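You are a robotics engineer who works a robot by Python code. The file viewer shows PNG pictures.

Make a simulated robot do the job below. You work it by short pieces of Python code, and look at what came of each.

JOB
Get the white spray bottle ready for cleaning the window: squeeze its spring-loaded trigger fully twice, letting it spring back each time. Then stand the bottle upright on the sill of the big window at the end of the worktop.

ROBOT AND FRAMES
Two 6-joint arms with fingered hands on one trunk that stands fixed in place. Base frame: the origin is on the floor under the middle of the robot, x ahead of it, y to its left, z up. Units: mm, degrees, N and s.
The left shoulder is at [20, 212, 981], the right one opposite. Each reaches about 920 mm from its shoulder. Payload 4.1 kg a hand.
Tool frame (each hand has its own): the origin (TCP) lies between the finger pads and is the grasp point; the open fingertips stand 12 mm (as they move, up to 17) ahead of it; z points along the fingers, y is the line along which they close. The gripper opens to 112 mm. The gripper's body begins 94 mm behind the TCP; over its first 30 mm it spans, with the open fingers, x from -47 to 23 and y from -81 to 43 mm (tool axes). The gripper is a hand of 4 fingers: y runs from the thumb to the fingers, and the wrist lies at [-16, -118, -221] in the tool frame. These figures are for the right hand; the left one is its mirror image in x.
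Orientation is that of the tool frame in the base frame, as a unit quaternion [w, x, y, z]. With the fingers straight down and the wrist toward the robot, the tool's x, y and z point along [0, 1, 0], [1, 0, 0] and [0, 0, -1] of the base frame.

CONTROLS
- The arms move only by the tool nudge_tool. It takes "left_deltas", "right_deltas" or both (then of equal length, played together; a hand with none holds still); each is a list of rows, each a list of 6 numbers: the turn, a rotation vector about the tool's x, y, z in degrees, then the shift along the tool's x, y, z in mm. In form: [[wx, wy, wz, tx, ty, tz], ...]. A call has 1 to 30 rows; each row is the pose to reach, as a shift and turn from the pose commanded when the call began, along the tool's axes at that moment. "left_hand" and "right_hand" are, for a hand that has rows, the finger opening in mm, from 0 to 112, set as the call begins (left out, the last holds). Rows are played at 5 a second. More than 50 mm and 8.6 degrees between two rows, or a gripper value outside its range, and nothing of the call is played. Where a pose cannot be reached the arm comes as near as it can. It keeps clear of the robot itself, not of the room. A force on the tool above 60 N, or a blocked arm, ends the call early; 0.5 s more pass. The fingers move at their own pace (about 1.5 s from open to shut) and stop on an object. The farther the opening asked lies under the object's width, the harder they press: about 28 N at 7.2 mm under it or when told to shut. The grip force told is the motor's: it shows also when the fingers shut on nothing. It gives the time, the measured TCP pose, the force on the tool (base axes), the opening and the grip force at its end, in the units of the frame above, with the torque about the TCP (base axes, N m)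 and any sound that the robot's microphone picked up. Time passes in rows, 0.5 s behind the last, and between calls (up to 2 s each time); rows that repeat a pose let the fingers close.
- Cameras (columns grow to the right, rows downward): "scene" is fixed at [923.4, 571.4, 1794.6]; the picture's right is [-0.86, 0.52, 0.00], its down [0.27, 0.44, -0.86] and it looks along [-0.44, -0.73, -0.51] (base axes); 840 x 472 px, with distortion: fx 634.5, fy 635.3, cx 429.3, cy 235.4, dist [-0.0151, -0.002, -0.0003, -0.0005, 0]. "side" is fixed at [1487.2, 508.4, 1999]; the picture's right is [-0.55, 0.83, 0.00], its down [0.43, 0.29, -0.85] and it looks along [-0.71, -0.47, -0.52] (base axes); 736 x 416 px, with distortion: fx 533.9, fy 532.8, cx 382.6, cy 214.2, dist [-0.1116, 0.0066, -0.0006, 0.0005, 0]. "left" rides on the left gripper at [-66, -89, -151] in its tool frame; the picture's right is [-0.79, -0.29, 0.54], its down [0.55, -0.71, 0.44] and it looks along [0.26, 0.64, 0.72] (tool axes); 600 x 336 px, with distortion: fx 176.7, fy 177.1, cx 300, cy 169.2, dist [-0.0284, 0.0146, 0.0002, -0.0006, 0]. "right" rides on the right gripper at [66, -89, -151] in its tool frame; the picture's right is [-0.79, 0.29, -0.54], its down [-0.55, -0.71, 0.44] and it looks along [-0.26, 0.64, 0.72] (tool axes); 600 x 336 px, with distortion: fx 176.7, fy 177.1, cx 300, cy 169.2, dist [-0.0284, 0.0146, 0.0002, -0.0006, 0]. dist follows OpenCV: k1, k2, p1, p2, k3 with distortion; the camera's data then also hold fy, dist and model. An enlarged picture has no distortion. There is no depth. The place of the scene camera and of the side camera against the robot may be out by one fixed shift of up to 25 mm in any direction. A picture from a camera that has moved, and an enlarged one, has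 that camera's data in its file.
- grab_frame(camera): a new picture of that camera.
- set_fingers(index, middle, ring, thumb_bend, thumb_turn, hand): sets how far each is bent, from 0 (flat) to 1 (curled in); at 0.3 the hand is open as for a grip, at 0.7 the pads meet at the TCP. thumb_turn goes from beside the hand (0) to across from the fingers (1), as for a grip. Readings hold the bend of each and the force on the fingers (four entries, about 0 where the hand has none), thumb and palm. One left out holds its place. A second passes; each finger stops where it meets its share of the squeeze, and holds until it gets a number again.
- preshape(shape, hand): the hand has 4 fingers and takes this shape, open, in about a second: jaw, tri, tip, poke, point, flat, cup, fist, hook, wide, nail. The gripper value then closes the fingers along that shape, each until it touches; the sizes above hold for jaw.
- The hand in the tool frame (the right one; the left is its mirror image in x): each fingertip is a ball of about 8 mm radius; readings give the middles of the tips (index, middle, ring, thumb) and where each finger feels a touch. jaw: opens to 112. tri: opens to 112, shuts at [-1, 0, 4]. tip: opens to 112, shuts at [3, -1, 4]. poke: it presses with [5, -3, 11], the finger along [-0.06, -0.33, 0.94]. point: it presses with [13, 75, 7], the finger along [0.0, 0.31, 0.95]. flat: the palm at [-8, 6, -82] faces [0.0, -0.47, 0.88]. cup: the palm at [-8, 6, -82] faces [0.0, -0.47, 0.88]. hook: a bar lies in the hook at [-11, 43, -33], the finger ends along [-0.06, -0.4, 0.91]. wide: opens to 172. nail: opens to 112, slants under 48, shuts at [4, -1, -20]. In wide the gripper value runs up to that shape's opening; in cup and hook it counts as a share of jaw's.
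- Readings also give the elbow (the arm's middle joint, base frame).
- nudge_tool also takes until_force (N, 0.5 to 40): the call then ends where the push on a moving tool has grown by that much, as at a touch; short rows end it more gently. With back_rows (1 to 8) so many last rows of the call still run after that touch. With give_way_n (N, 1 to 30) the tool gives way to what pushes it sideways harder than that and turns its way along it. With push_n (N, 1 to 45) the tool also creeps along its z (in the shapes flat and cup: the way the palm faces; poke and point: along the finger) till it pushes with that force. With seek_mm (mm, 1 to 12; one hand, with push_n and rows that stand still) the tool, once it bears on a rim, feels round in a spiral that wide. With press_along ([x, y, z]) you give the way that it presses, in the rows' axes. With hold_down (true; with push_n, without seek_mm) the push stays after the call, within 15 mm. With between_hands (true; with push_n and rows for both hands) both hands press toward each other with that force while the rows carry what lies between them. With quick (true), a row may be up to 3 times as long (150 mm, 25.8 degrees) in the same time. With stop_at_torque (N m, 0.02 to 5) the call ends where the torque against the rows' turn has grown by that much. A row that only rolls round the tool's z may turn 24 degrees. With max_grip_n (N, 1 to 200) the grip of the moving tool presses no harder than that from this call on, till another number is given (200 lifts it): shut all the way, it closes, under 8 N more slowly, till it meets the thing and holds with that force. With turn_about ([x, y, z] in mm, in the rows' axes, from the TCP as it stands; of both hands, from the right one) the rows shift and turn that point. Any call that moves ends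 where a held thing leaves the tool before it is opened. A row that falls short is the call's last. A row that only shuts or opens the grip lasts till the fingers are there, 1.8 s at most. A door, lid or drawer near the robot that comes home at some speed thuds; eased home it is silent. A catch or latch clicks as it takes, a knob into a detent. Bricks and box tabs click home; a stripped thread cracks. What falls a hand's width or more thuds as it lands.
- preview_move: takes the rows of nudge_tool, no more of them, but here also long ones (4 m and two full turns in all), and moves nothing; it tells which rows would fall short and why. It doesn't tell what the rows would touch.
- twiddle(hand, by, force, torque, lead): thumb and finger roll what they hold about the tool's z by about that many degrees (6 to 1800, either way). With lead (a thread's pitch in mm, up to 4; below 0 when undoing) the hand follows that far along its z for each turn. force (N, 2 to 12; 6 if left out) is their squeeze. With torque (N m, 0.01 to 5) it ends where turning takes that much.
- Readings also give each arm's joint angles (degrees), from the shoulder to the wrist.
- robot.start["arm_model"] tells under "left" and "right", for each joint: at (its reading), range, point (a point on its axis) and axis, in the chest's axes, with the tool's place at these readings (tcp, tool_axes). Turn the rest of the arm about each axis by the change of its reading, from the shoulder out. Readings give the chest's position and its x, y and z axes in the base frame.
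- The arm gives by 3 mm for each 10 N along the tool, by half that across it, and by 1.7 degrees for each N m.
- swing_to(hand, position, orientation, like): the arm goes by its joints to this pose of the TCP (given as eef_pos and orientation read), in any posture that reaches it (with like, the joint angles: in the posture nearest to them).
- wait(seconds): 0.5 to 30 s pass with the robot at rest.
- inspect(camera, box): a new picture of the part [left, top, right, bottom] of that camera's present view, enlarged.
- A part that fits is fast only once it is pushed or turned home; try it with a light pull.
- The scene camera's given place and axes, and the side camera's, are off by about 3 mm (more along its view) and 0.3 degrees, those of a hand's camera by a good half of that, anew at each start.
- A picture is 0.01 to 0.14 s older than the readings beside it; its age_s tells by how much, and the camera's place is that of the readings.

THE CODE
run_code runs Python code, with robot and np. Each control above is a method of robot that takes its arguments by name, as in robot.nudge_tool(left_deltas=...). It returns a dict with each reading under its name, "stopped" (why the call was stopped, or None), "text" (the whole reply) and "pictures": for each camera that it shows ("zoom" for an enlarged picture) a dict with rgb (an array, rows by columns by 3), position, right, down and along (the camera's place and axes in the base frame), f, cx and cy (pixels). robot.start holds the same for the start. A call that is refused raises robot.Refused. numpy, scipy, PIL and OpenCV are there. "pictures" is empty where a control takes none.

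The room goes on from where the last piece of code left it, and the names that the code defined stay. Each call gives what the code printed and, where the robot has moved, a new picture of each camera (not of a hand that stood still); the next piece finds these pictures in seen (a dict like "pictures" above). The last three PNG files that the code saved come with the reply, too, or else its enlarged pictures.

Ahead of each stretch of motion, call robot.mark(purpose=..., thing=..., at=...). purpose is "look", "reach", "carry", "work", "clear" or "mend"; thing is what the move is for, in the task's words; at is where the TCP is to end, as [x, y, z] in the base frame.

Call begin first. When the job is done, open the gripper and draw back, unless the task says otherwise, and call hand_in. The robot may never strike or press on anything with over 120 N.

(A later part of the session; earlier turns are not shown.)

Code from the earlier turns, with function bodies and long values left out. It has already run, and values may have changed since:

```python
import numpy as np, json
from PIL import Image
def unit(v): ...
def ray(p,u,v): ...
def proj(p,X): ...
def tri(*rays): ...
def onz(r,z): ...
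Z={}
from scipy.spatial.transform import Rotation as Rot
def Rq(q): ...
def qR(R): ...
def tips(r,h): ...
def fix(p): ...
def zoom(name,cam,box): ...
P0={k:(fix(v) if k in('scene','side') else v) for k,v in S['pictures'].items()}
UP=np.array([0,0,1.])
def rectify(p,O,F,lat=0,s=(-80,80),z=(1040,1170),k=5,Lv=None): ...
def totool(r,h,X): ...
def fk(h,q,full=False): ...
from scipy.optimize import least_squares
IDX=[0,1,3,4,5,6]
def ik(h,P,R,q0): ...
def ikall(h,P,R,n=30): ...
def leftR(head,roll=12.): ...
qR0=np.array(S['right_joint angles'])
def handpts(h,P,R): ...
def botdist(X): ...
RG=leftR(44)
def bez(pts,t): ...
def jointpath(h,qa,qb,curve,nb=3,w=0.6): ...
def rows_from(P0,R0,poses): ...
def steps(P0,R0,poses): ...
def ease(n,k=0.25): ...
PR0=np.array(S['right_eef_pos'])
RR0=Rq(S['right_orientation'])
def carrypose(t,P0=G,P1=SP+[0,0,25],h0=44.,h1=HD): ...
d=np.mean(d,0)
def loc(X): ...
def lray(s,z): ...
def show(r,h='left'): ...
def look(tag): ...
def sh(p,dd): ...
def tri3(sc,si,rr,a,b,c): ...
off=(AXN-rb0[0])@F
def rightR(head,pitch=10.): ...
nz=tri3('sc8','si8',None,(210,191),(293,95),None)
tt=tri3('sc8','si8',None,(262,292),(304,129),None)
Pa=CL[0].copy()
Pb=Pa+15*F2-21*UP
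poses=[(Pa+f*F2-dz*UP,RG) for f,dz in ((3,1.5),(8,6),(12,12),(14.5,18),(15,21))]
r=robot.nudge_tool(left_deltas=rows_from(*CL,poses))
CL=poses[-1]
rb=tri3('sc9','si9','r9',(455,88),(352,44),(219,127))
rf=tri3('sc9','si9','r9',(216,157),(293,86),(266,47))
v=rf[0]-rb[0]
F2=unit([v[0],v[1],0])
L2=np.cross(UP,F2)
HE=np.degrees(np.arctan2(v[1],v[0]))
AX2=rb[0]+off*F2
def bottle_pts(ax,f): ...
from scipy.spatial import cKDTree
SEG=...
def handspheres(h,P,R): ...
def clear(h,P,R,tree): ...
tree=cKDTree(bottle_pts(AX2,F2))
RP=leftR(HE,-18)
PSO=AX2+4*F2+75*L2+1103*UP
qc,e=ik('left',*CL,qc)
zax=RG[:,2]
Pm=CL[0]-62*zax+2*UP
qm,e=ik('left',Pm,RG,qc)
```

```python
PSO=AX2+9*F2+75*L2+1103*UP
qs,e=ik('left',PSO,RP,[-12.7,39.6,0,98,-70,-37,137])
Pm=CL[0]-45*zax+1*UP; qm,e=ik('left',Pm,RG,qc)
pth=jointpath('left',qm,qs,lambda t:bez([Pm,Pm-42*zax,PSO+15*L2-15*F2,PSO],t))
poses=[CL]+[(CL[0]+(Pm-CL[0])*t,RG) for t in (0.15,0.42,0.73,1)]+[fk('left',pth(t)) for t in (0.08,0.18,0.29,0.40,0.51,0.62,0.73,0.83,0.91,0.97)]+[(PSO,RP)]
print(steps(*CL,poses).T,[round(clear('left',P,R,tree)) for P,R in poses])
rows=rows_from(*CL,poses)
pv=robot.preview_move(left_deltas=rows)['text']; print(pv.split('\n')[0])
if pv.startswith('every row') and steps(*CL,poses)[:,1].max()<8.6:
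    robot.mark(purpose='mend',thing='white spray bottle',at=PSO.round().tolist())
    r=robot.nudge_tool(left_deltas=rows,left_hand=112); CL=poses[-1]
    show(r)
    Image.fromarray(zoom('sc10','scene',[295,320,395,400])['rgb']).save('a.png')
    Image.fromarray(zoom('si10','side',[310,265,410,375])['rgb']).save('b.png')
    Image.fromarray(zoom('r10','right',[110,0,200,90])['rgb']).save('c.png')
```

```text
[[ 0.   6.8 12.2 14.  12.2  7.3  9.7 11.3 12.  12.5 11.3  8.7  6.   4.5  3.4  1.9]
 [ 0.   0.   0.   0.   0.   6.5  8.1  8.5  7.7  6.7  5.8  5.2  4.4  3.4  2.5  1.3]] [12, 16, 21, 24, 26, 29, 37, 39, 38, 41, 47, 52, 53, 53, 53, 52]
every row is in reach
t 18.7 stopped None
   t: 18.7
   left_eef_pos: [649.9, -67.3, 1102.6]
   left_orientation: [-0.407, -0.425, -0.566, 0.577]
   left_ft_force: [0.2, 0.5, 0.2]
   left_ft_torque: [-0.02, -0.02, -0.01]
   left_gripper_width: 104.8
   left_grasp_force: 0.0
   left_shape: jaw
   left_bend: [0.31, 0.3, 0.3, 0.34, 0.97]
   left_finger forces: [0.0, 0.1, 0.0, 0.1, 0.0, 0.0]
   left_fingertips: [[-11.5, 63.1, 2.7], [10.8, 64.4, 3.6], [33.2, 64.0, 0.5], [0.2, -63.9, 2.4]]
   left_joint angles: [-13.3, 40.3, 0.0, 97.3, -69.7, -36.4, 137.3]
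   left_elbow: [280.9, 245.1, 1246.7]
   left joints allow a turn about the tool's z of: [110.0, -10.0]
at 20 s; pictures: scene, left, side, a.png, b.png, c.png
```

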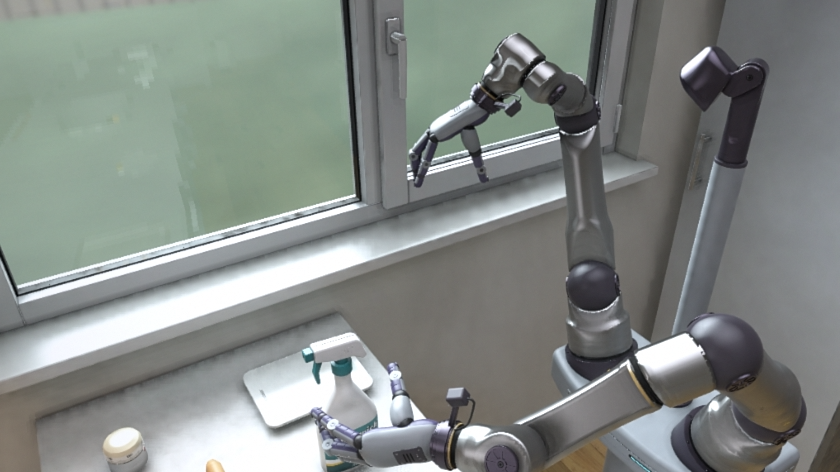

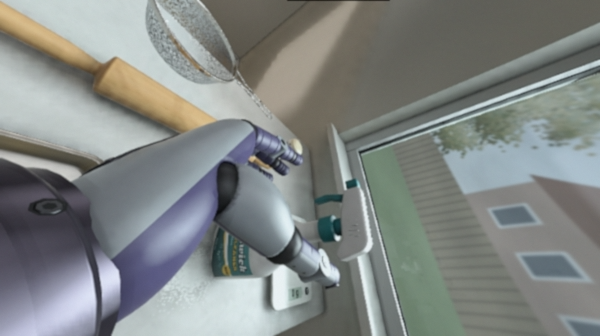

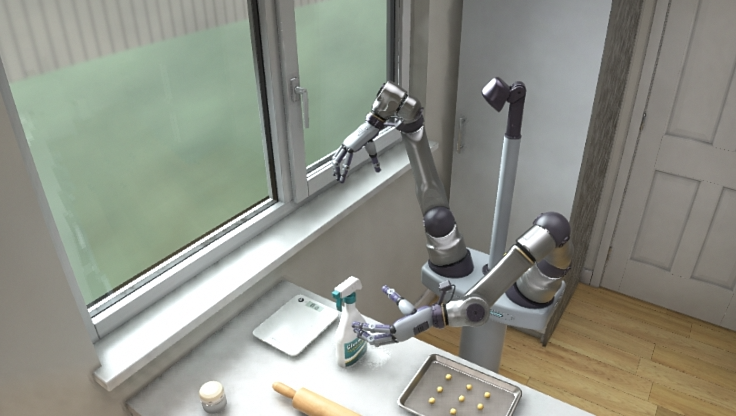

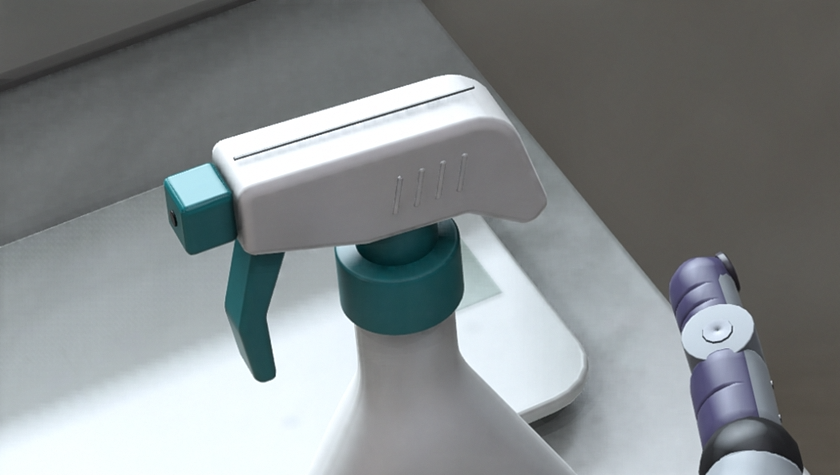

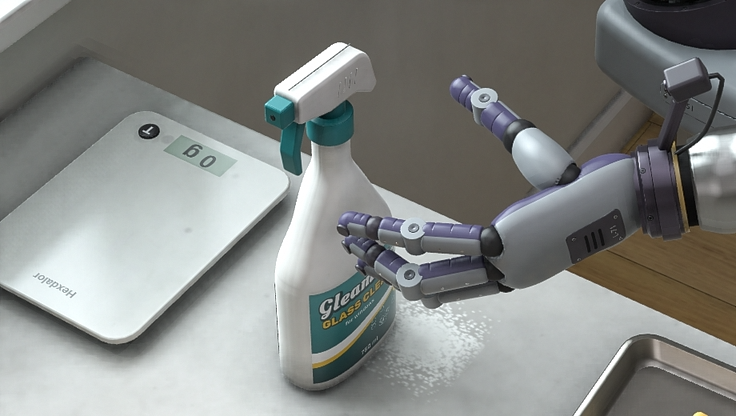

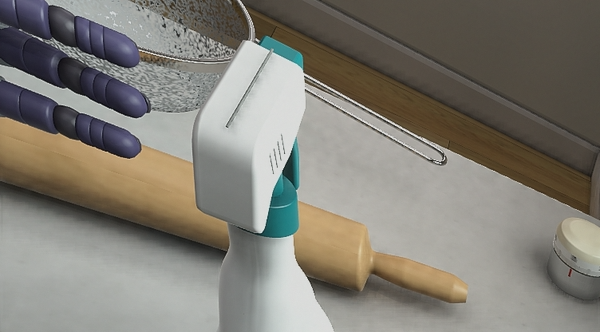

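```python
rb=tri3('sc10','si10','r10',(474,87),(348,45),(227,127)); rf=tri3('sc10','si10','r10',(234,159),(289,88),(273,50))
v=rf[0]-rb[0]; print(rb,rf,v,np.degrees(np.arctan2(v[1],v[0])))
F2=unit([v[0],v[1],0]); L2=np.cross(UP,F2); HE=np.degrees(np.arctan2(v[1],v[0]))
AX2=rb[0]+off*F2; AX2[2]=0; print(AX2)
Image.fromarray(rectify(zoom('l10','left',[290,165,400,275]),AX2,F2,s=(-70,80),z=(1030,1165),k=6)).save('a.png')
Image.fromarray(rectify(zoom('l10b','left',[190,165,400,300]),AX2,F2,s=(-100,100),z=(840,1170),k=2.5)).save('b.png')
tree=cKDTree(bottle_pts(AX2,F2))
PIT=15.
RRG=rightR(HE,PIT); GR=AX2+965*UP+0*F2
PRER=GR-125*RRG[:,2]
qLs=np.array(r['left_joint angles'])
def armspheres(h,q):
    P,R,pts=fk(h,q,True); C,rad=handspheres(h,P,R); C=list(C); rad=list(rad)
    for a,b,rr in ((1,3,55),(3,4,50),(4,5,48),(5,6,45)):
        for t in np.linspace(0,1,8): C.append(pts[a]+(pts[b]-pts[a])*t); rad.append(rr)
    return np.array(C),np.array(rad)
def armgap(qL,qR):
    a,ra=armspheres('left',qL); b,rb_=armspheres('right',qR)
    return (np.linalg.norm(a[:,None]-b[None],axis=2)-ra[:,None]-rb_[None]).min()
qRpre,e=ik('right',PRER,RRG,[-33.6,43.5,0,140,-105.8,97,-104.2]); qRg,e2=ik('right',GR,RRG,qRpre); print(qRpre,e,qRg,e2,PRER)
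qLp,e=ik('left',AX2+4*F2+4*L2+1103*UP,RP,qLs); print(qLp,armgap(qLp,qRg),armgap(qLs,qRg),armgap(qLs,qRpre))
Pm,Rm=fk('right',qR0)
pthR=jointpath('right',qR0,qRpre,lambda t:bez([Pm,Pm+[40,40,-70],PRER-70*RRG[:,2]-30*L2,PRER],t))
for t in np.linspace(0,1,11):
    q=pthR(t);P,R=fk('right',q); C,rad=armspheres('right',q); print('  ',q,P.round(),round(clear('right',P,R,tree)),round(armgap(qLs,q)),(C[:,2]-rad)[:91].min().round(),(C[:,1]-rad)[:91].min().round(),(C[:,0]-rad)[:91].min().round())
```

```text
(array([ 615.7, -143. , 1148.1]), [1.6, 2.0, 1.1]) (array([ 681. , -145.1, 1152.1]), [0.4, 0.4, 0.7]) [65.3 -2.1  4. ] -1.854868353227812
[ 640.6 -143.8    0. ]
[ -32.9   38.4    0.   142.5 -105.9   91.4 -113.6] 1.831634592572499e-13 [ -21.4   49.1    0.   120.1 -117.1   86.2 -124.1] 2.537866582422093e-13 [ 519.9 -139.9  997.4]
[-21.5  44.4   0.   93.8 -59.4 -31.9 132.3] 33.488909780912465 58.53357023076616 122.25423843480695
   [-37.1 -17.1   0.   97.1 -48.7  91.   54. ] [ 306. -348. 1254.] 323 314 1241.0 -417.0 149.0
   [-39.4 -11.4   0.  104.1 -53.   90.4  37.2] [ 322. -330. 1222.] 277 314 1200.0 -382.0 190.0
   [-41.4  -5.1   0.  111.3 -57.1  89.5  20.4] [ 339. -312. 1195.] 222 269 1158.0 -341.0 220.0
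   [-43.1   2.    0.  118.6 -61.   88.4   3.7] [ 359. -291. 1168.] 184 217 1113.0 -317.0 223.0
   [-44.2   9.7   0.  125.7 -65.   87.1 -13. ] [ 381. -266. 1140.] 166 184 1071.0 -290.0 222.0
   [-44.4  17.2   0.  132.  -69.6  85.9 -29.7] [ 405. -241. 1109.] 163 156 1025.0 -259.0 230.0
   [-43.8  24.    0.  137.  -75.2  85.3 -46.4] [ 430. -216. 1078.] 144 146 989.0 -254.0 250.0
   [-42.2  29.5   0.  140.3 -81.8  85.6 -63.2] [ 454. -192. 1050.] 122 130 966.0 -247.0 248.0
   [-39.7  33.5   0.  142.1 -89.3  86.8 -80. ] [ 478. -170. 1027.] 108 104 955.0 -237.0 249.0
   [-36.5  36.3   0.  142.6 -97.4  88.9 -96.8] [ 500. -153. 1010.] 86 105 952.0 -226.0 254.0
   [ -32.9   38.4    0.   142.5 -105.9   91.4 -113.6] [ 520. -140.  997.] 75 122 956.0 -220.0 261.0
at 23 s; pictures: a.png, b.png
```

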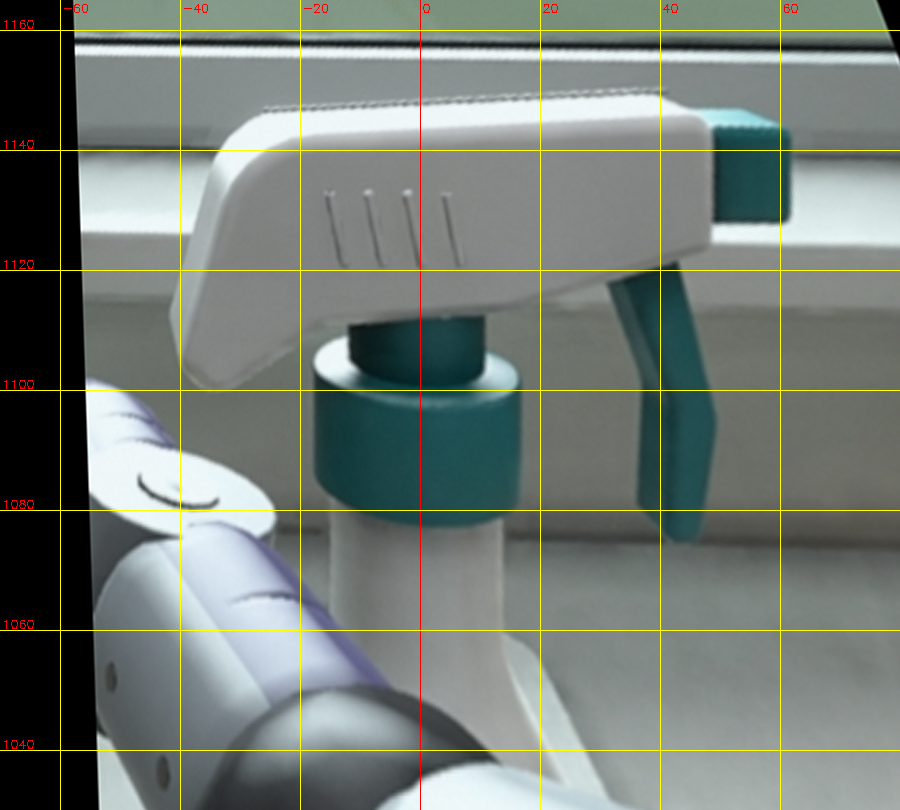

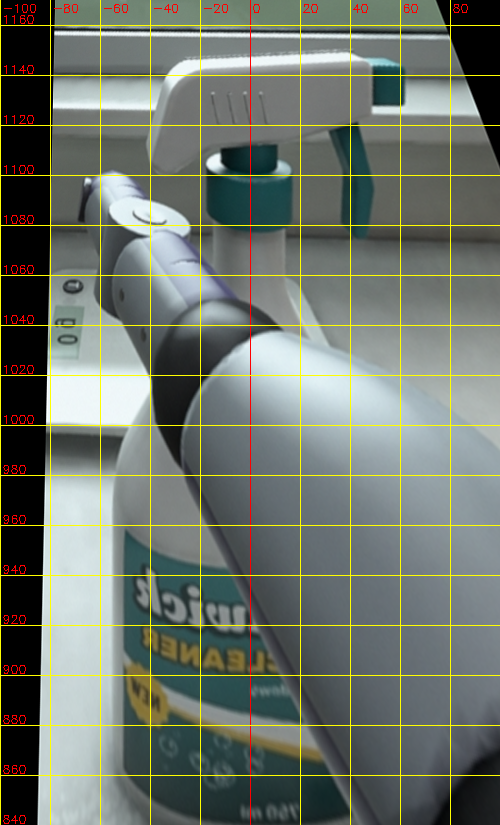

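```python
PRER=GR-95*RRG[:,2]
qRpre,e=ik('right',PRER,RRG,qRpre)
pthR=jointpath('right',qR0,qRpre,lambda t:bez([Pm,Pm+[40,40,-70],PRER-90*RRG[:,2]-15*L2,PRER],t))
dense=[fk('right',pthR(t)) for t in np.linspace(0,1,200)]
dense=[(P+(PR0-Pm)*(1-t),R) for (P,R),t in zip(dense,np.linspace(0,1,200))]+[(PRER+(GR-PRER)*t,RRG) for t in np.linspace(0,1,50)[1:]]
def resample(dense,n,mm=28.,deg=8.,k=0.15):
    st=steps(*dense[0],dense[1:]); cost=np.r_[0,np.cumsum(np.maximum(st[:,0]/mm,st[:,1]/deg))]
    out=[]
    for t in ease(n,k):
        x=np.interp(t*cost[-1],cost,np.arange(len(dense))); i=min(int(x),len(dense)-2); f=x-i
        P=dense[i][0]*(1-f)+dense[i+1][0]*f
        R=dense[i][1]@Rot.from_rotvec(Rot.from_matrix(dense[i][1].T@dense[i+1][1]).as_rotvec()*f).as_matrix()
        out.append((P,R))
    return out
poses=resample(dense,30,mm=26); st=steps(PR0,RR0,poses); print(st.T,[round(clear('right',P,R,tree)) for P,R in poses])
rows=rows_from(PR0,RR0,poses)
pv=robot.preview_move(right_deltas=rows)['text']; print(pv)
if pv.startswith('every row') and st[:,1].max()<8.6:
    robot.mark(purpose='reach',thing='white spray bottle',at=GR.round().tolist())
    r=robot.nudge_tool(right_deltas=rows); CR=poses[-1]
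    show(r,'right')
    Image.fromarray(zoom('si11','side',[310,265,450,385])['rgb']).save('a.png')
    Image.fromarray(zoom('r11','right',[120,60,400,300])['rgb']).save('b.png')
```

```text
[[ 3.4  8.5 12.  13.8 14.  13.9 14.  14.3 14.8 15.4 16.  16.6 17.2 17.7 18.3 18.8 19.4 19.9 20.3 20.6 20.7 20.6 20.1 19.3 18.2 21.5 33.8 27.5 18.   6.4]
 [ 2.3  5.8  8.6 10.5 11.1 11.1 11.1 11.1 11.1 11.1 11.1 11.1 11.1 11.1 11.1 11.1 11.1 11.1 11.1 11.1 11.1 11.1 11.1 11.1 11.1  8.2  0.   0.   0.   0. ]] [319, 309, 295, 280, 264, 240, 218, 200, 187, 178, 169, 163, 161, 163, 158, 147, 138, 132, 126, 110, 100, 94, 78, 66, 57, 46, 30, 23, 12, 9]
right hand would fall short: row 18, 19, 20, 21, 22, 23, 24, 25, 26, 27, 28, 29, 30 (row 18: joint 3, 6 at its end (1 is at the shoulder); short by 9.0 mm and 120.0 degrees; another posture of the arm reaches the last pose)
right fingertips at the last pose, as now bent (base frame): [[646.0, -207.0, 976.0], [640.0, -208.0, 953.0], [630.0, -207.0, 932.0], [645.0, -80.0, 965.0]]
at 25 s; pictures: scene, side
```

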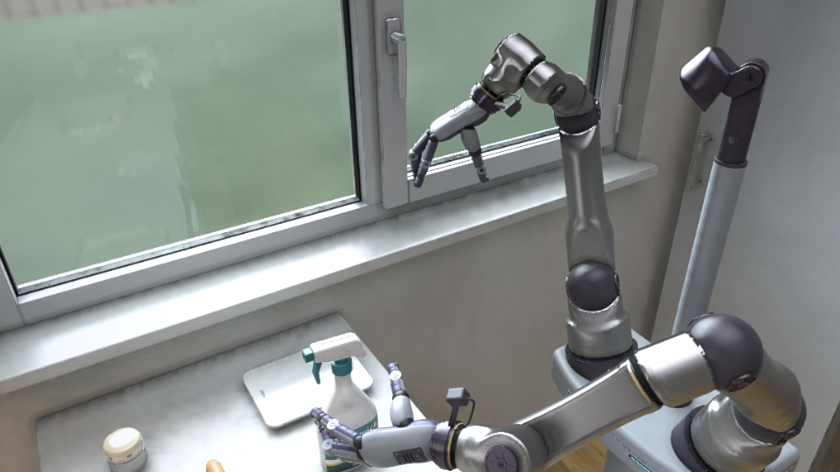

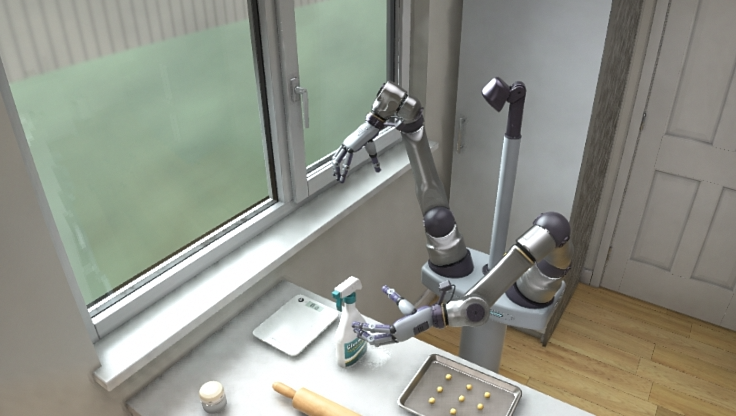

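```python
print(np.degrees(Rot.from_matrix(RR0.T@RRG).magnitude()))
qRpre,e=ik('right',PRER,RRG,[-36,46,0,115,77,-88,45]); qRg,e2=ik('right',GR,RRG,qRpre); print(qRpre,e,qRg,e2,armgap(qLp,qRg),armgap(qLs,qRg))
pthR=jointpath('right',qR0,qRpre,lambda t:bez([Pm,Pm+[70,30,-70],PRER-90*RRG[:,2]-10*L2,PRER],t))
for t in np.linspace(0,1,11):
    q=pthR(t);P,R=fk('right',q); C,rad=armspheres('right',q); print('  ',q,P.round(),round(clear('right',P,R,tree)),round(armgap(qLs,q)),(C[:,2]-rad)[:91].min().round(),(C[:,1]-rad)[:91].min().round(),(C[:,0]-rad)[:91].min().round(), fk('right',q,True)[2][[3,5]].round().tolist())
dense=[fk('right',pthR(t)) for t in np.linspace(0,1,200)]
dense=[(P+(PR0-Pm)*(1-t),R) for (P,R),t in zip(dense,np.linspace(0,1,200))]+[(PRER+(GR-PRER)*t,RRG) for t in np.linspace(0,1,50)[1:]]
poses=resample(dense,30,mm=24,deg=7); st=steps(PR0,RR0,poses); print(st.T,[round(clear('right',P,R,tree)) for P,R in poses])
rows=rows_from(PR0,RR0,poses)
pv=robot.preview_move(right_deltas=rows)['text']; print(pv)
```

```text
95.35370879719555
[-34.8  43.2   0.  112.7  76.8 -85.4  42.1] 1.119260590311548e-12 [-27.6  51.2   0.   95.3  71.5 -79.5  34. ] 4.4670722283971543e-13 33.48890978091251 58.533570230765974
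   [-37.1 -17.1   0.   97.1 -48.7  91.   54. ] [ 306. -348. 1254.] 323 314 1241.0 -417.0 149.0 [[-40.0, -380.0, 1309.0], [194.0, -307.0, 1475.0]]
   [-27.1 -20.3   0.  103.3 -38.9  73.5  52. ] [ 328. -333. 1221.] 285 314 1204.0 -407.0 152.0 [[-65.0, -376.0, 1305.0], [197.0, -339.0, 1435.0]]
   [-17.9 -22.4   0.  109.9 -28.6  56.2  50.1] [ 348. -313. 1195.] 252 304 1172.0 -406.0 153.0 [[-84.0, -366.0, 1305.0], [197.0, -362.0, 1390.0]]
   [-10.6 -22.6   0.  117.2 -17.2  39.3  48.2] [ 370. -288. 1169.] 217 269 1140.0 -415.0 158.0 [[-88.0, -353.0, 1310.0], [202.0, -370.0, 1337.0]]
   [ -6.5 -20.3   0.  124.9  -4.6  22.8  46.5] [ 395. -259. 1140.] 182 232 1102.0 -408.0 168.0 [[-75.0, -346.0, 1317.0], [213.0, -364.0, 1278.0]]
   [ -6.3 -15.2   0.  131.8   8.9   6.6  45. ] [ 422. -228. 1107.] 148 198 1060.0 -385.0 181.0 [[-43.0, -345.0, 1325.0], [226.0, -340.0, 1218.0]]
   [ -9.8  -7.5   0.  136.4  23.1  -9.9  43.8] [ 450. -201. 1072.] 123 176 1018.0 -346.0 195.0 [[7.0, -342.0, 1331.0], [240.0, -302.0, 1168.0]]
   [-15.8   2.7   0.  137.   37.3 -27.2  42.9] [ 483. -181. 1041.] 90 153 984.0 -295.0 214.0 [[72.0, -325.0, 1333.0], [259.0, -250.0, 1131.0]]
   [-22.7  14.9   0.  132.8  51.  -45.5  42.4] [ 520. -168. 1018.] 64 120 962.0 -264.0 240.0 [[141.0, -284.0, 1327.0], [284.0, -184.0, 1104.0]]
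   [-29.   28.7   0.  124.1  64.1 -65.1  42.1] [ 549. -158. 1003.] 53 107 952.0 -250.0 269.0 [[204.0, -222.0, 1306.0], [314.0, -105.0, 1073.0]]
   [-34.8  43.2   0.  112.7  76.8 -85.4  42.1] [ 549. -141.  990.] 52 119 948.0 -221.0 290.0 [[251.0, -145.0, 1267.0], [335.0, -16.0, 1031.0]]
[[ 4.5 11.5 17.  19.2 19.7 20.2 21.3 22.2 22.2 22.2 22.2 22.2 22.2 22.2 22.2 22.2 22.2 22.2 19.6 15.5 11.6  8.4  7.3  9.5 19.8 22.2 20.7 16.9 11.   3.9]
 [ 1.1  3.1  5.   6.1  6.5  6.5  6.5  6.4  6.1  5.8  5.5  5.3  5.1  4.8  4.7  4.8  5.2  6.   6.5  6.5  6.5  6.5  6.5  6.5  0.6  0.   0.   0.   0.   0. ]] [319, 309, 294, 277, 260, 243, 226, 208, 192, 177, 162, 148, 135, 126, 117, 99, 84, 71, 62, 57, 54, 52, 50, 52, 40, 31, 25, 17, 11, 9]
every row is in reach
right fingertips at the last pose, as now bent (base frame): [[646.0, -207.0, 976.0], [640.0, -208.0, 953.0], [630.0, -207.0, 932.0], [645.0, -80.0, 965.0]]
at 27 s; pictures: scene, side
```

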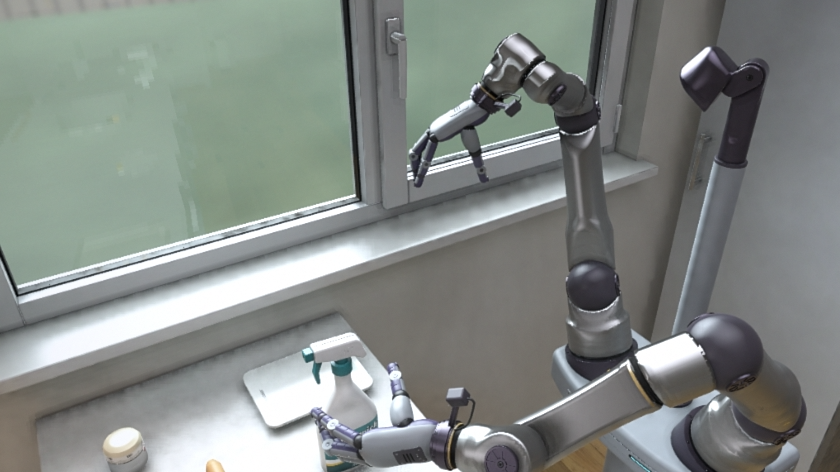

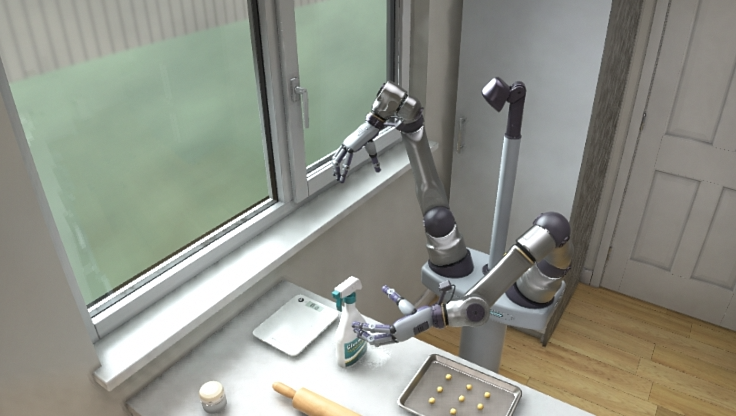

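```python
zr=RRG[:,2]
def jointpath2(h,qa,qb,curve,rotw,Rend,nb=5,w=0.25):
    ts=np.linspace(0,1,25)
    def qq(c,t):
        q=(qa+(qb-qa)*t).copy(); C=c.reshape(nb,6); q[IDX]+=sum(C[k]*np.sin((k+1)*np.pi*t) for k in range(nb)); return q
    def f(c):
        o=[]
        for t in ts[1:-1]:
            P,R=fk(h,qq(c,t)); o.append(np.r_[(P-curve(t))*0.25,np.degrees(Rot.from_matrix(R@Rend.T).as_rotvec())*rotw(t)])
        return np.r_[np.concatenate(o),(c.reshape(nb,6)*(np.arange(1,nb+1)**2)[:,None]).ravel()*w]
    c=least_squares(f,np.zeros(nb*6)).x
    return lambda t:qq(c,t)
PRER=GR-50*zr; qRpre,e=ik('right',PRER,RRG,qRg)
pthR=jointpath2('right',qR0,qRpre,lambda t:bez([Pm,Pm+[50,50,-90],PRER-150*zr,PRER],t),lambda t:0.08+1.2*max(0,(t-0.7)/0.3)**2,RRG)
for t in np.linspace(0,1,11):
    q=pthR(t);P,R=fk('right',q); C,rad=armspheres('right',q); print('  ',q,P.round(),round(clear('right',P,R,tree)),round(armgap(qLs,q)),(C[:,2]-rad)[:91].min().round(),(C[:,1]-rad).min().round(),(C[:,0]-rad)[:91].min().round(), fk('right',q,True)[2][[3,5]].round().tolist(),round(np.degrees(Rot.from_matrix(R@RRG.T).magnitude())))
dense=[fk('right',pthR(t)) for t in np.linspace(0,1,200)]
dense=[(P+(PR0-Pm)*(1-t),R) for (P,R),t in zip(dense,np.linspace(0,1,200))]+[(PRER+(GR-PRER)*t,RRG) for t in np.linspace(0,1,30)[1:]]
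poses=resample(dense,27,mm=24,deg=7,k=0.2); st=steps(PR0,RR0,poses); cl=[round(clear('right',P,R,tree)) for P,R in poses]; print(st.T,cl)
rows=rows_from(PR0,RR0,poses)
pv=robot.preview_move(right_deltas=rows)['text']; print(pv)
```

```text
[-37.1 -17.1   0.   97.1 -48.7  91.   54. ] [ 306. -348. 1254.] 323 314 1241.0 -435.0 149.0 [[-40.0, -380.0, 1309.0], [194.0, -307.0, 1475.0]] 95
   [-23.2 -24.4   0.  106.3 -34.5  66.7  56.1] [ 324. -332. 1219.] 291 314 1197.0 -433.0 131.0 [[-91.0, -378.0, 1297.0], [176.0, -361.0, 1420.0]] 81
   [-11.7 -28.7   0.  117.  -19.9  43.9  57.1] [ 341. -306. 1195.] 262 312 1162.0 -429.0 117.0 [[-124.0, -358.0, 1293.0], [161.0, -381.0, 1355.0]] 69
   [ -5.1 -28.6   0.  128.4  -4.6  22.6  56.7] [ 363. -278. 1164.] 228 277 1119.0 -422.0 118.0 [[-126.0, -342.0, 1299.0], [162.0, -374.0, 1280.0]] 60
   [ -4.9 -24.3   0.  137.9  11.    2.7  55. ] [ 388. -251. 1130.] 197 244 1076.0 -398.0 127.0 [[-100.0, -343.0, 1310.0], [171.0, -348.0, 1212.0]] 54
   [-10.5 -16.2   0.  143.5  26.2 -15.9  52.6] [ 415. -225. 1097.] 168 218 1038.0 -405.0 142.0 [[-48.0, -350.0, 1321.0], [187.0, -307.0, 1164.0]] 49
   [-18.7  -5.    0.  144.3  40.2 -33.1  49.8] [ 445. -199. 1065.] 139 181 1004.0 -394.0 165.0 [[23.0, -339.0, 1332.0], [209.0, -253.0, 1134.0]] 43
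   [-26.1   8.4   0.  140.2  52.7 -49.   46.8] [ 478. -177. 1036.] 103 144 978.0 -354.0 194.0 [[101.0, -299.0, 1335.0], [239.0, -191.0, 1112.0]] 34
   [-30.4  22.3   0.  131.5  62.8 -62.9  43.9] [ 514. -162. 1013.] 75 119 961.0 -297.0 232.0 [[171.0, -242.0, 1321.0], [277.0, -125.0, 1087.0]] 22
   [-31.7  35.2   0.  119.2  69.7 -74.1  41.2] [ 554. -151.  996.] 50 112 950.0 -267.0 280.0 [[228.0, -188.0, 1291.0], [325.0, -66.0, 1055.0]] 11
   [-31.1  46.8   0.  104.9  73.8 -82.8  38.5] [ 592. -142.  978.] 30 95 936.0 -267.0 334.0 [[273.0, -146.0, 1248.0], [378.0, -17.0, 1019.0]] 0
[[ 3.3  7.8 10.5 11.6 12.2 13.1 14.8 17.2 19.7 21.7 23.5 25.3 25.5 25.5 25.5 25.5 25.5 25.5 25.5 25.5 25.5 25.5 24.5 21.4 16.9 10.8  3.9]
 [ 1.2  3.3  5.   6.4  7.2  7.4  7.4  7.4  7.4  7.4  7.4  7.2  6.2  4.8  3.8  3.8  4.5  5.5  6.5  7.   6.8  6.3  6.   0.8  0.   0.   0. ]] [321, 315, 307, 299, 289, 279, 268, 256, 242, 227, 212, 197, 182, 167, 155, 137, 118, 101, 85, 70, 55, 41, 31, 25, 17, 11, 9]
every row is in reach
right fingertips at the last pose, as now bent (base frame): [[646.0, -207.0, 976.0], [640.0, -208.0, 953.0], [630.0, -207.0, 932.0], [645.0, -80.0, 965.0]]
at 29 s; pictures: scene, side
```

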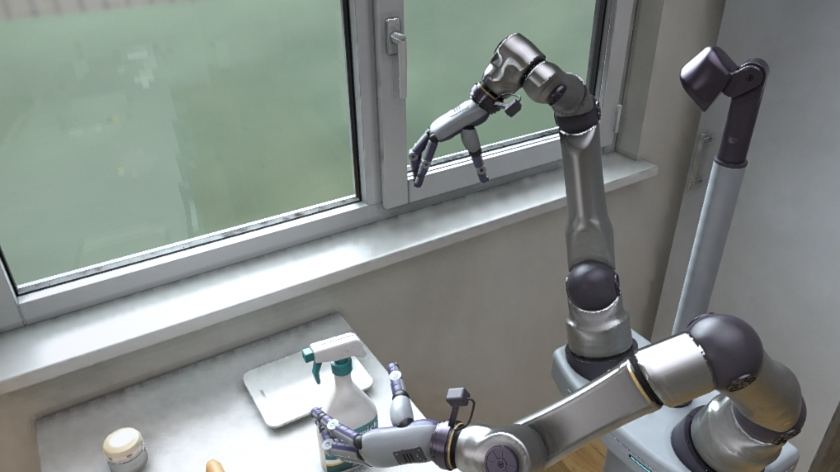

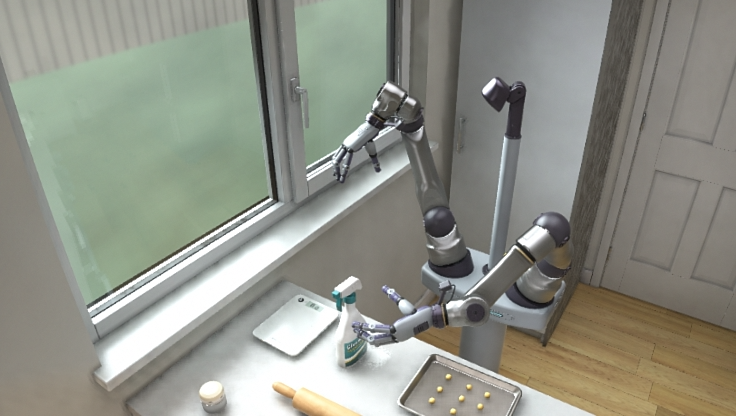

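```python
print('sill rear end',tri(ray(P0['scene'],657,167),ray(P0['side'],437,141)),'handle behind',tri(ray(P0['scene'],705,136),ray(P0['side'],461,120)))
hb=tri(ray(P0['scene'],705,136),ray(P0['side'],461,120))[0]
if hb[0]<-300:
    robot.mark(purpose='reach',thing='white spray bottle',at=GR.round().tolist())
    r=robot.nudge_tool(right_deltas=rows); CR=poses[-1]
    show(r,'right')
    Image.fromarray(zoom('si11','side',[310,265,450,385])['rgb']).save('a.png')
    Image.fromarray(zoom('r11','right',[120,60,400,300])['rgb']).save('b.png')
```

```text
sill rear end (array([-529.2, -522.6, 1014.2]), [1.3, 1.3]) handle behind (array([-614.3, -449.7, 1111.8]), [5.0, 5.0])
t 35.0 stopped None
   t: 35.0
   right_eef_pos: [641.1, -143.3, 964.5]
   right_orientation: [0.009, 0.792, -0.013, 0.61]
   right_ft_force: [0.5, -0.2, -0.2]
   right_ft_torque: [0.02, -0.04, 0.01]
   right_gripper_width: 111.7
   right_grasp_force: 0.1
   right_shape: jaw
   right_bend: [0.3, 0.3, 0.3, 0.3, 0.97]
   right_finger forces: [0.1, 0.0, 0.0, 0.1, 0.0, 0.0]
   right_fingertips: [[12.2, 62.7, 3.7], [-11.4, 64.3, 3.6], [-33.6, 63.7, 0.4], [0.4, -63.5, 2.4]]
   right_joint angles: [-27.6, 51.3, 0.0, 95.2, 71.5, -79.6, 34.1]
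   right_elbow: [299.0, -144.5, 1222.5]
   right joints allow a turn about the tool's z of: [110.0, -220.0]
at 35 s; pictures: scene, right, side, a.png, b.png
```

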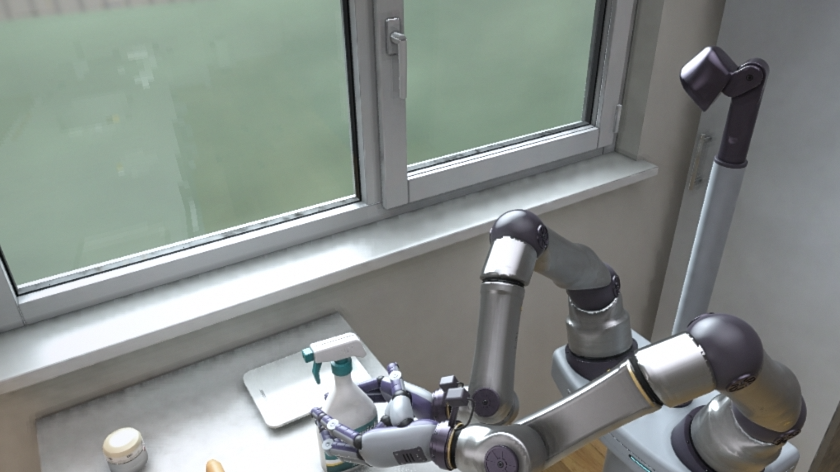

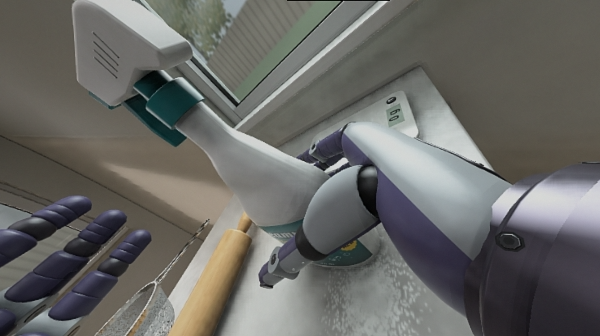

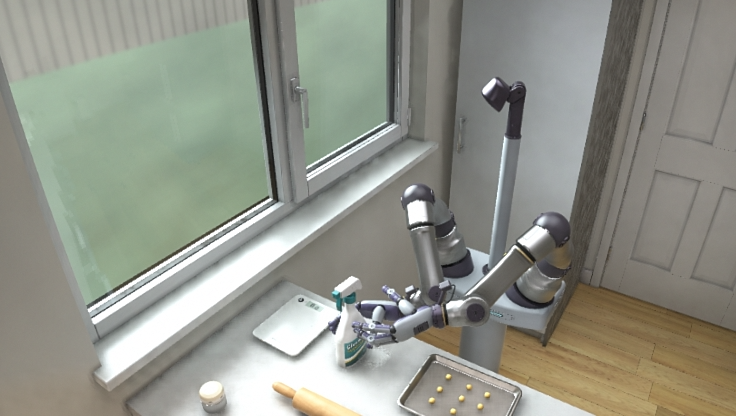

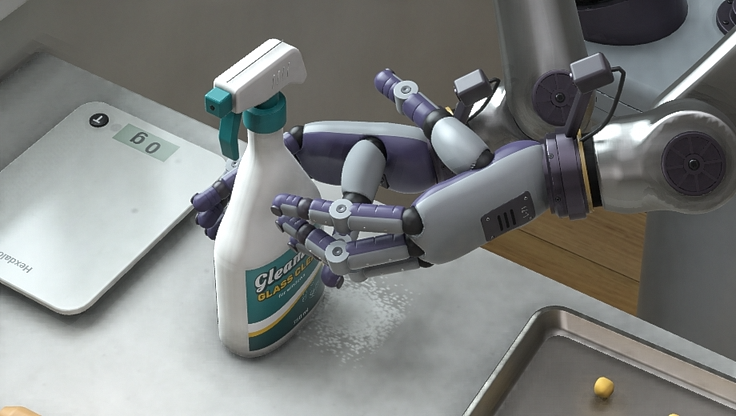

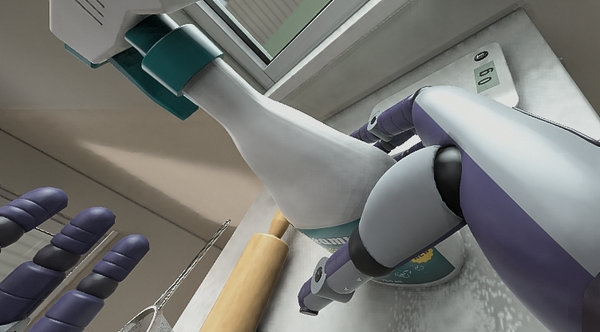

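```python
robot.mark(purpose='reach',thing='white spray bottle',at=GR.round().tolist())
r=robot.nudge_tool(right_deltas=[[0,0,0,0,0,0]],right_hand=0)
show(r,'right')
robot.mark(purpose='reach',thing='spray bottle trigger',at=PSO.round().tolist())
r=robot.preshape(shape='tip',hand='left')
print(r['text'])
Image.fromarray(zoom('si12','side',[310,265,450,385])['rgb']).save('a.png')
Image.fromarray(zoom('sc12','scene',[290,320,450,472])['rgb']).save('b.png')
Image.fromarray(rectify(zoom('l12','left',[290,165,400,275]),AX2,F2,s=(-70,80),z=(1030,1165),k=6)).save('c.png')
```

```text
t 38.2 stopped None
   t: 38.2
   right_eef_pos: [640.7, -143.5, 964.6]
   right_orientation: [0.009, 0.792, -0.013, 0.61]
   right_ft_force: [-0.2, -2.1, 0.9]
   right_mean force: [0.1, -0.22, -0.02]
   right_ft_torque: [0.01, -0.04, -0.03]
   right_gripper_width: 53.9
   right_grasp_force: 4.3
   right_shape: jaw
   right_bend: [0.51, 0.5, 0.51, 0.5, 1.0]
   right_finger forces: [1.1, 0.2, 0.3, 0.0, 0.0, 0.0]
   right_fingertips: [[8.6, 33.2, 5.1], [-10.6, 35.0, 5.4], [-30.2, 34.8, 1.0], [-0.6, -37.1, 2.8]]
   right_touch: [[9.1, 26.6, 4.9], -, -, -]
   right_joint angles: [-27.6, 51.3, 0.0, 95.4, 71.5, -79.6, 34.2]
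   right_elbow: [298.8, -145.1, 1220.9]
   right joints allow a turn about the tool's z of: [110.0, -220.0]
t: 39.1
left_eef_pos: [649.4, -67.2, 1104.2]
left_orientation: [-0.407, -0.425, -0.566, 0.577]
left_ft_force: [-0.2, 0.4, 0.7]
left_ft_torque: [0.0, -0.01, -0.01]
left_gripper_width: 101.9
left_grasp_force: 0.0
left_shape: tip
left_bend: [0.32, 0.88, 0.89, 0.34, 0.97]
left_finger forces: [0.0, 0.0, 0.0, 0.0, 0.0, 0.0]
left_fingertips: [[-12.1, 62.3, 2.8], [11.3, -11.9, -30.0], [27.4, -18.5, -37.3], [0.2, -63.9, 2.4]]
left_joint angles: [-13.4, 40.3, 0.0, 97.4, -69.4, -36.3, 137.1]
left_elbow: [278.4, 242.7, 1246.6]
right_eef_pos: [641.0, -143.3, 964.6]
right_orientation: [0.01, 0.793, -0.012, 0.609]
right_ft_force: [0.7, -0.5, -0.2]
right_ft_torque: [-0.05, 0.02, -0.01]
right_gripper_width: 45.7
right_grasp_force: 28.1
right_shape: jaw
right_bend: [0.52, 0.52, 0.52, 0.55, 1.0]
right_finger forces: [16.3, 8.8, 3.3, 0.0, 28.0, 0.0]
right_fingertips: [[10.5, 31.4, 4.9], [-10.7, 33.4, 4.3], [-31.9, 33.2, 0.2], [0.5, -33.9, 3.3]]
right_touch: [[8.1, 26.9, 4.8], [-11.2, 28.6, 4.1], [-31.5, 28.3, 0.1], [-0.1, -27.9, 2.8]]
right_joint angles: [-27.6, 51.3, 0.0, 95.4, 71.4, -79.6, 34.1]
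right_elbow: [298.8, -145.1, 1220.9]
chest position: [-0.3, 0.2, 980.5]
chest axes: [[1.0, 0.0, 0.0], [0.0, 1.0, 0.0], [0.0, 0.0, 1.0]]
at 40 s; pictures: scene, right, left, side, a.png, b.png, c.png
```

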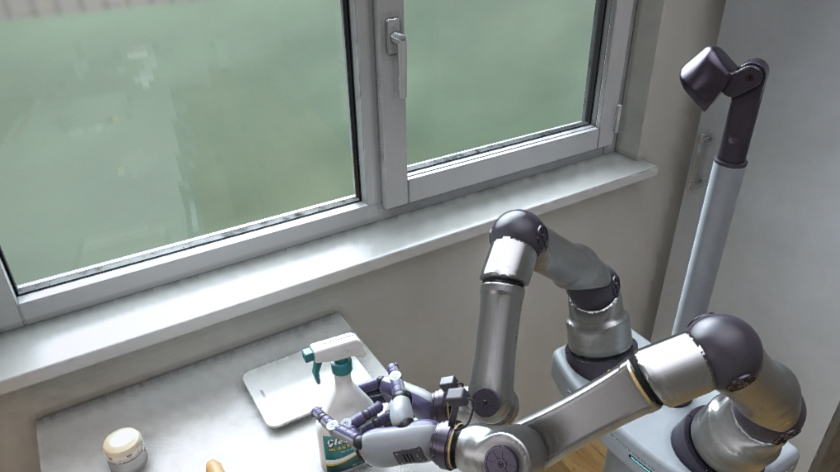

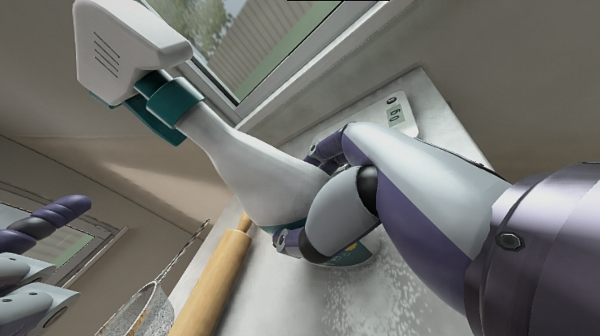

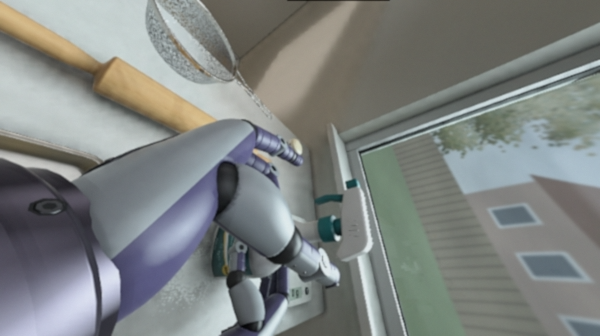

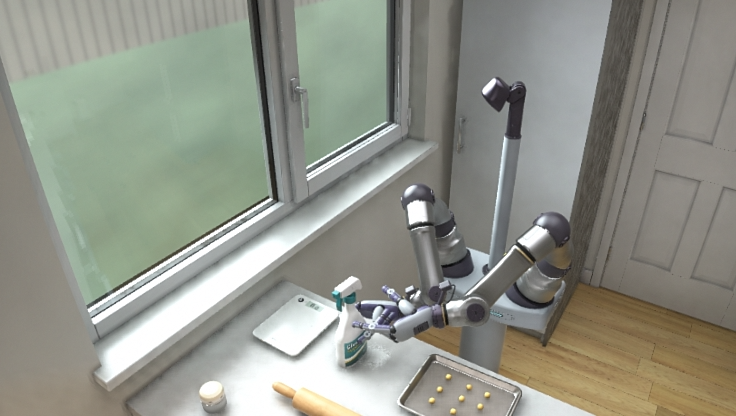

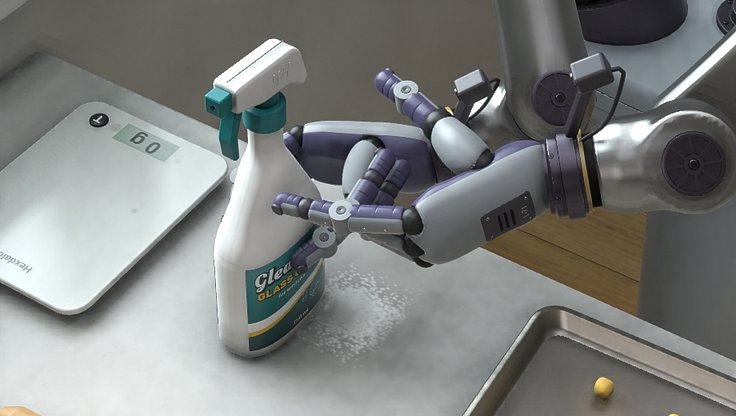

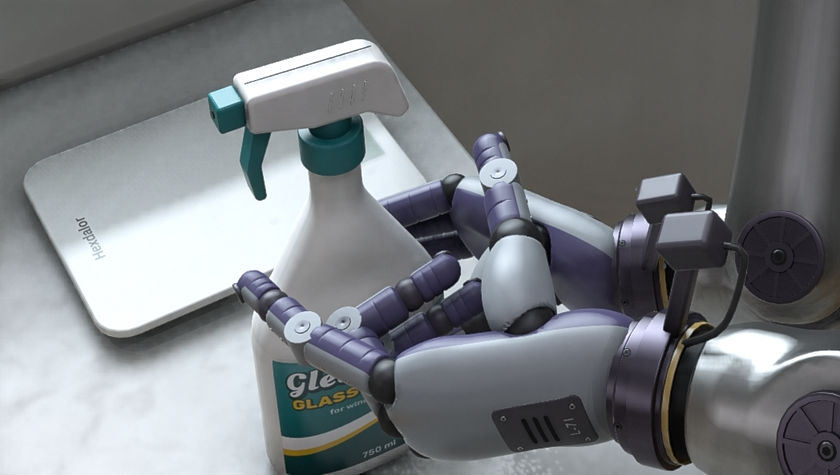

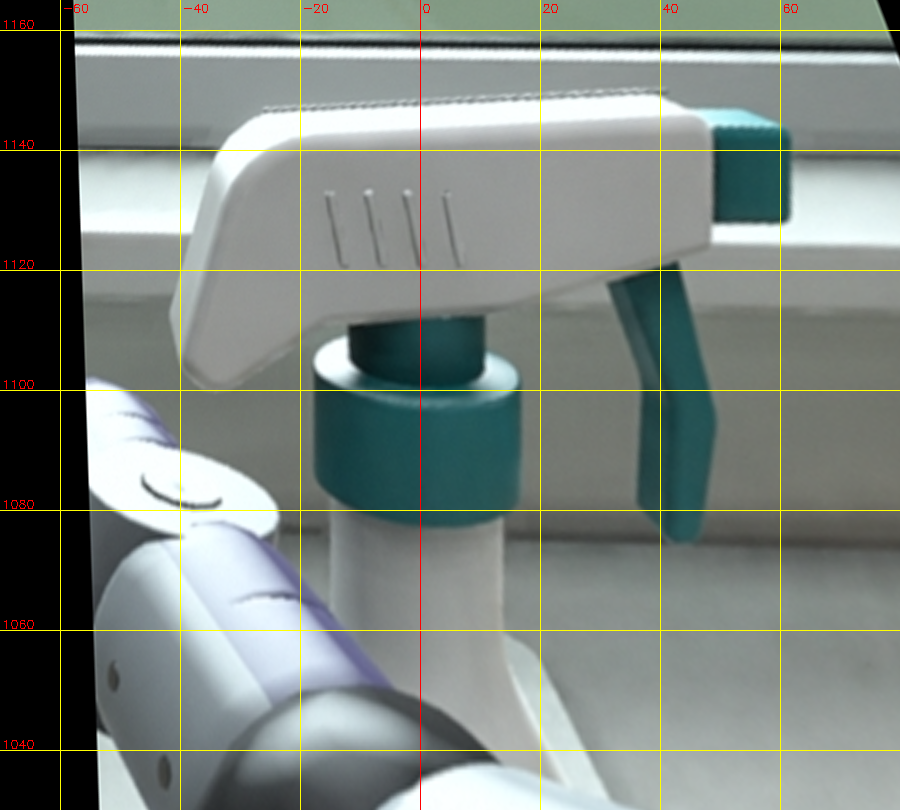

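```python
AX2=np.array([640.6,-143.5,0])
def B(s,l,z): return AX2+s*F2+l*L2+z*UP
def inB(X): X=np.atleast_2d(X)-AX2; return np.stack([X@F2,X@L2,X[:,2]],1)
RP2=leftR(HE,-25); PP=B(1.0,3.5,1098.5)
dense=[(bez([CL[0],PP+35*L2,PP],t),leftR(HE,-18-7*min(1,t*1.6))) for t in np.linspace(0,1,60)]
poses=resample(dense,7,k=0.4); print(steps(*CL,poses).T)
rows=rows_from(*CL,poses)
pv=robot.preview_move(left_deltas=rows)['text']; print(pv)
def look(tag):
    Image.fromarray(rectify(zoom('l'+tag,'left',[265,140,415,290]),AX2,F2,s=(-70,80),z=(1040,1165),k=6)).save('a.png')
    Image.fromarray(zoom('sc'+tag,'scene',[290,320,400,405])['rgb']).save('b.png')
    Image.fromarray(zoom('r'+tag,'right',[40,0,260,170])['rgb']).save('c.png')
if pv.startswith('every row'):
    robot.mark(purpose='reach',thing='spray bottle trigger',at=PP.round().tolist())
    r=robot.nudge_tool(left_deltas=rows,left_hand=104); CL=poses[-1]
    show(r); print(inB(tips(r,'left'))); look('13')
```

```text
[[ 4.3 10.9 14.3 14.7 14.3 10.8  4.2]
 [ 0.6  1.6  2.1  2.2  0.4  0.   0. ]]
every row is in reach
left fingertips at the last pose, as now bent (base frame): [[703.0, -144.0, 1084.0], [624.0, -104.0, 1095.0], [613.0, -93.0, 1083.0], [583.0, -139.0, 1126.0]]
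t 43.4 stopped None
   t: 43.4
   left_eef_pos: [641.7, -140.2, 1099.6]
   left_orientation: [-0.37, -0.388, -0.592, 0.602]
   left_ft_force: [-0.2, -0.3, -0.6]
   left_ft_torque: [-0.03, -0.02, 0.04]
   left_gripper_width: 103.0
   left_grasp_force: 0.1
   left_shape: tip
   left_bend: [0.33, 0.91, 0.94, 0.33, 0.97]
   left_finger forces: [0.0, 0.1, 0.1, 0.0, 0.1, 0.0]
   left_fingertips: [[-10.7, 59.1, 4.8], [10.4, -15.0, -35.0], [26.6, -20.6, -44.6], [-0.2, -61.3, 2.9]]
   left_joint angles: [-21.1, 43.5, 0.0, 94.0, -67.2, -28.9, 144.7]
   left_elbow: [284.8, 203.0, 1246.5]
   left joints allow a turn about the tool's z of: [0.0, 0.0]
[[  59.    -1.2 1084.1]
 [ -17.1   38.3 1096.6]
 [ -29.1   47.9 1084.4]
 [ -54.4    0.2 1125.9]]
at 43 s; pictures: scene, left, side, a.png, b.png, c.png
```

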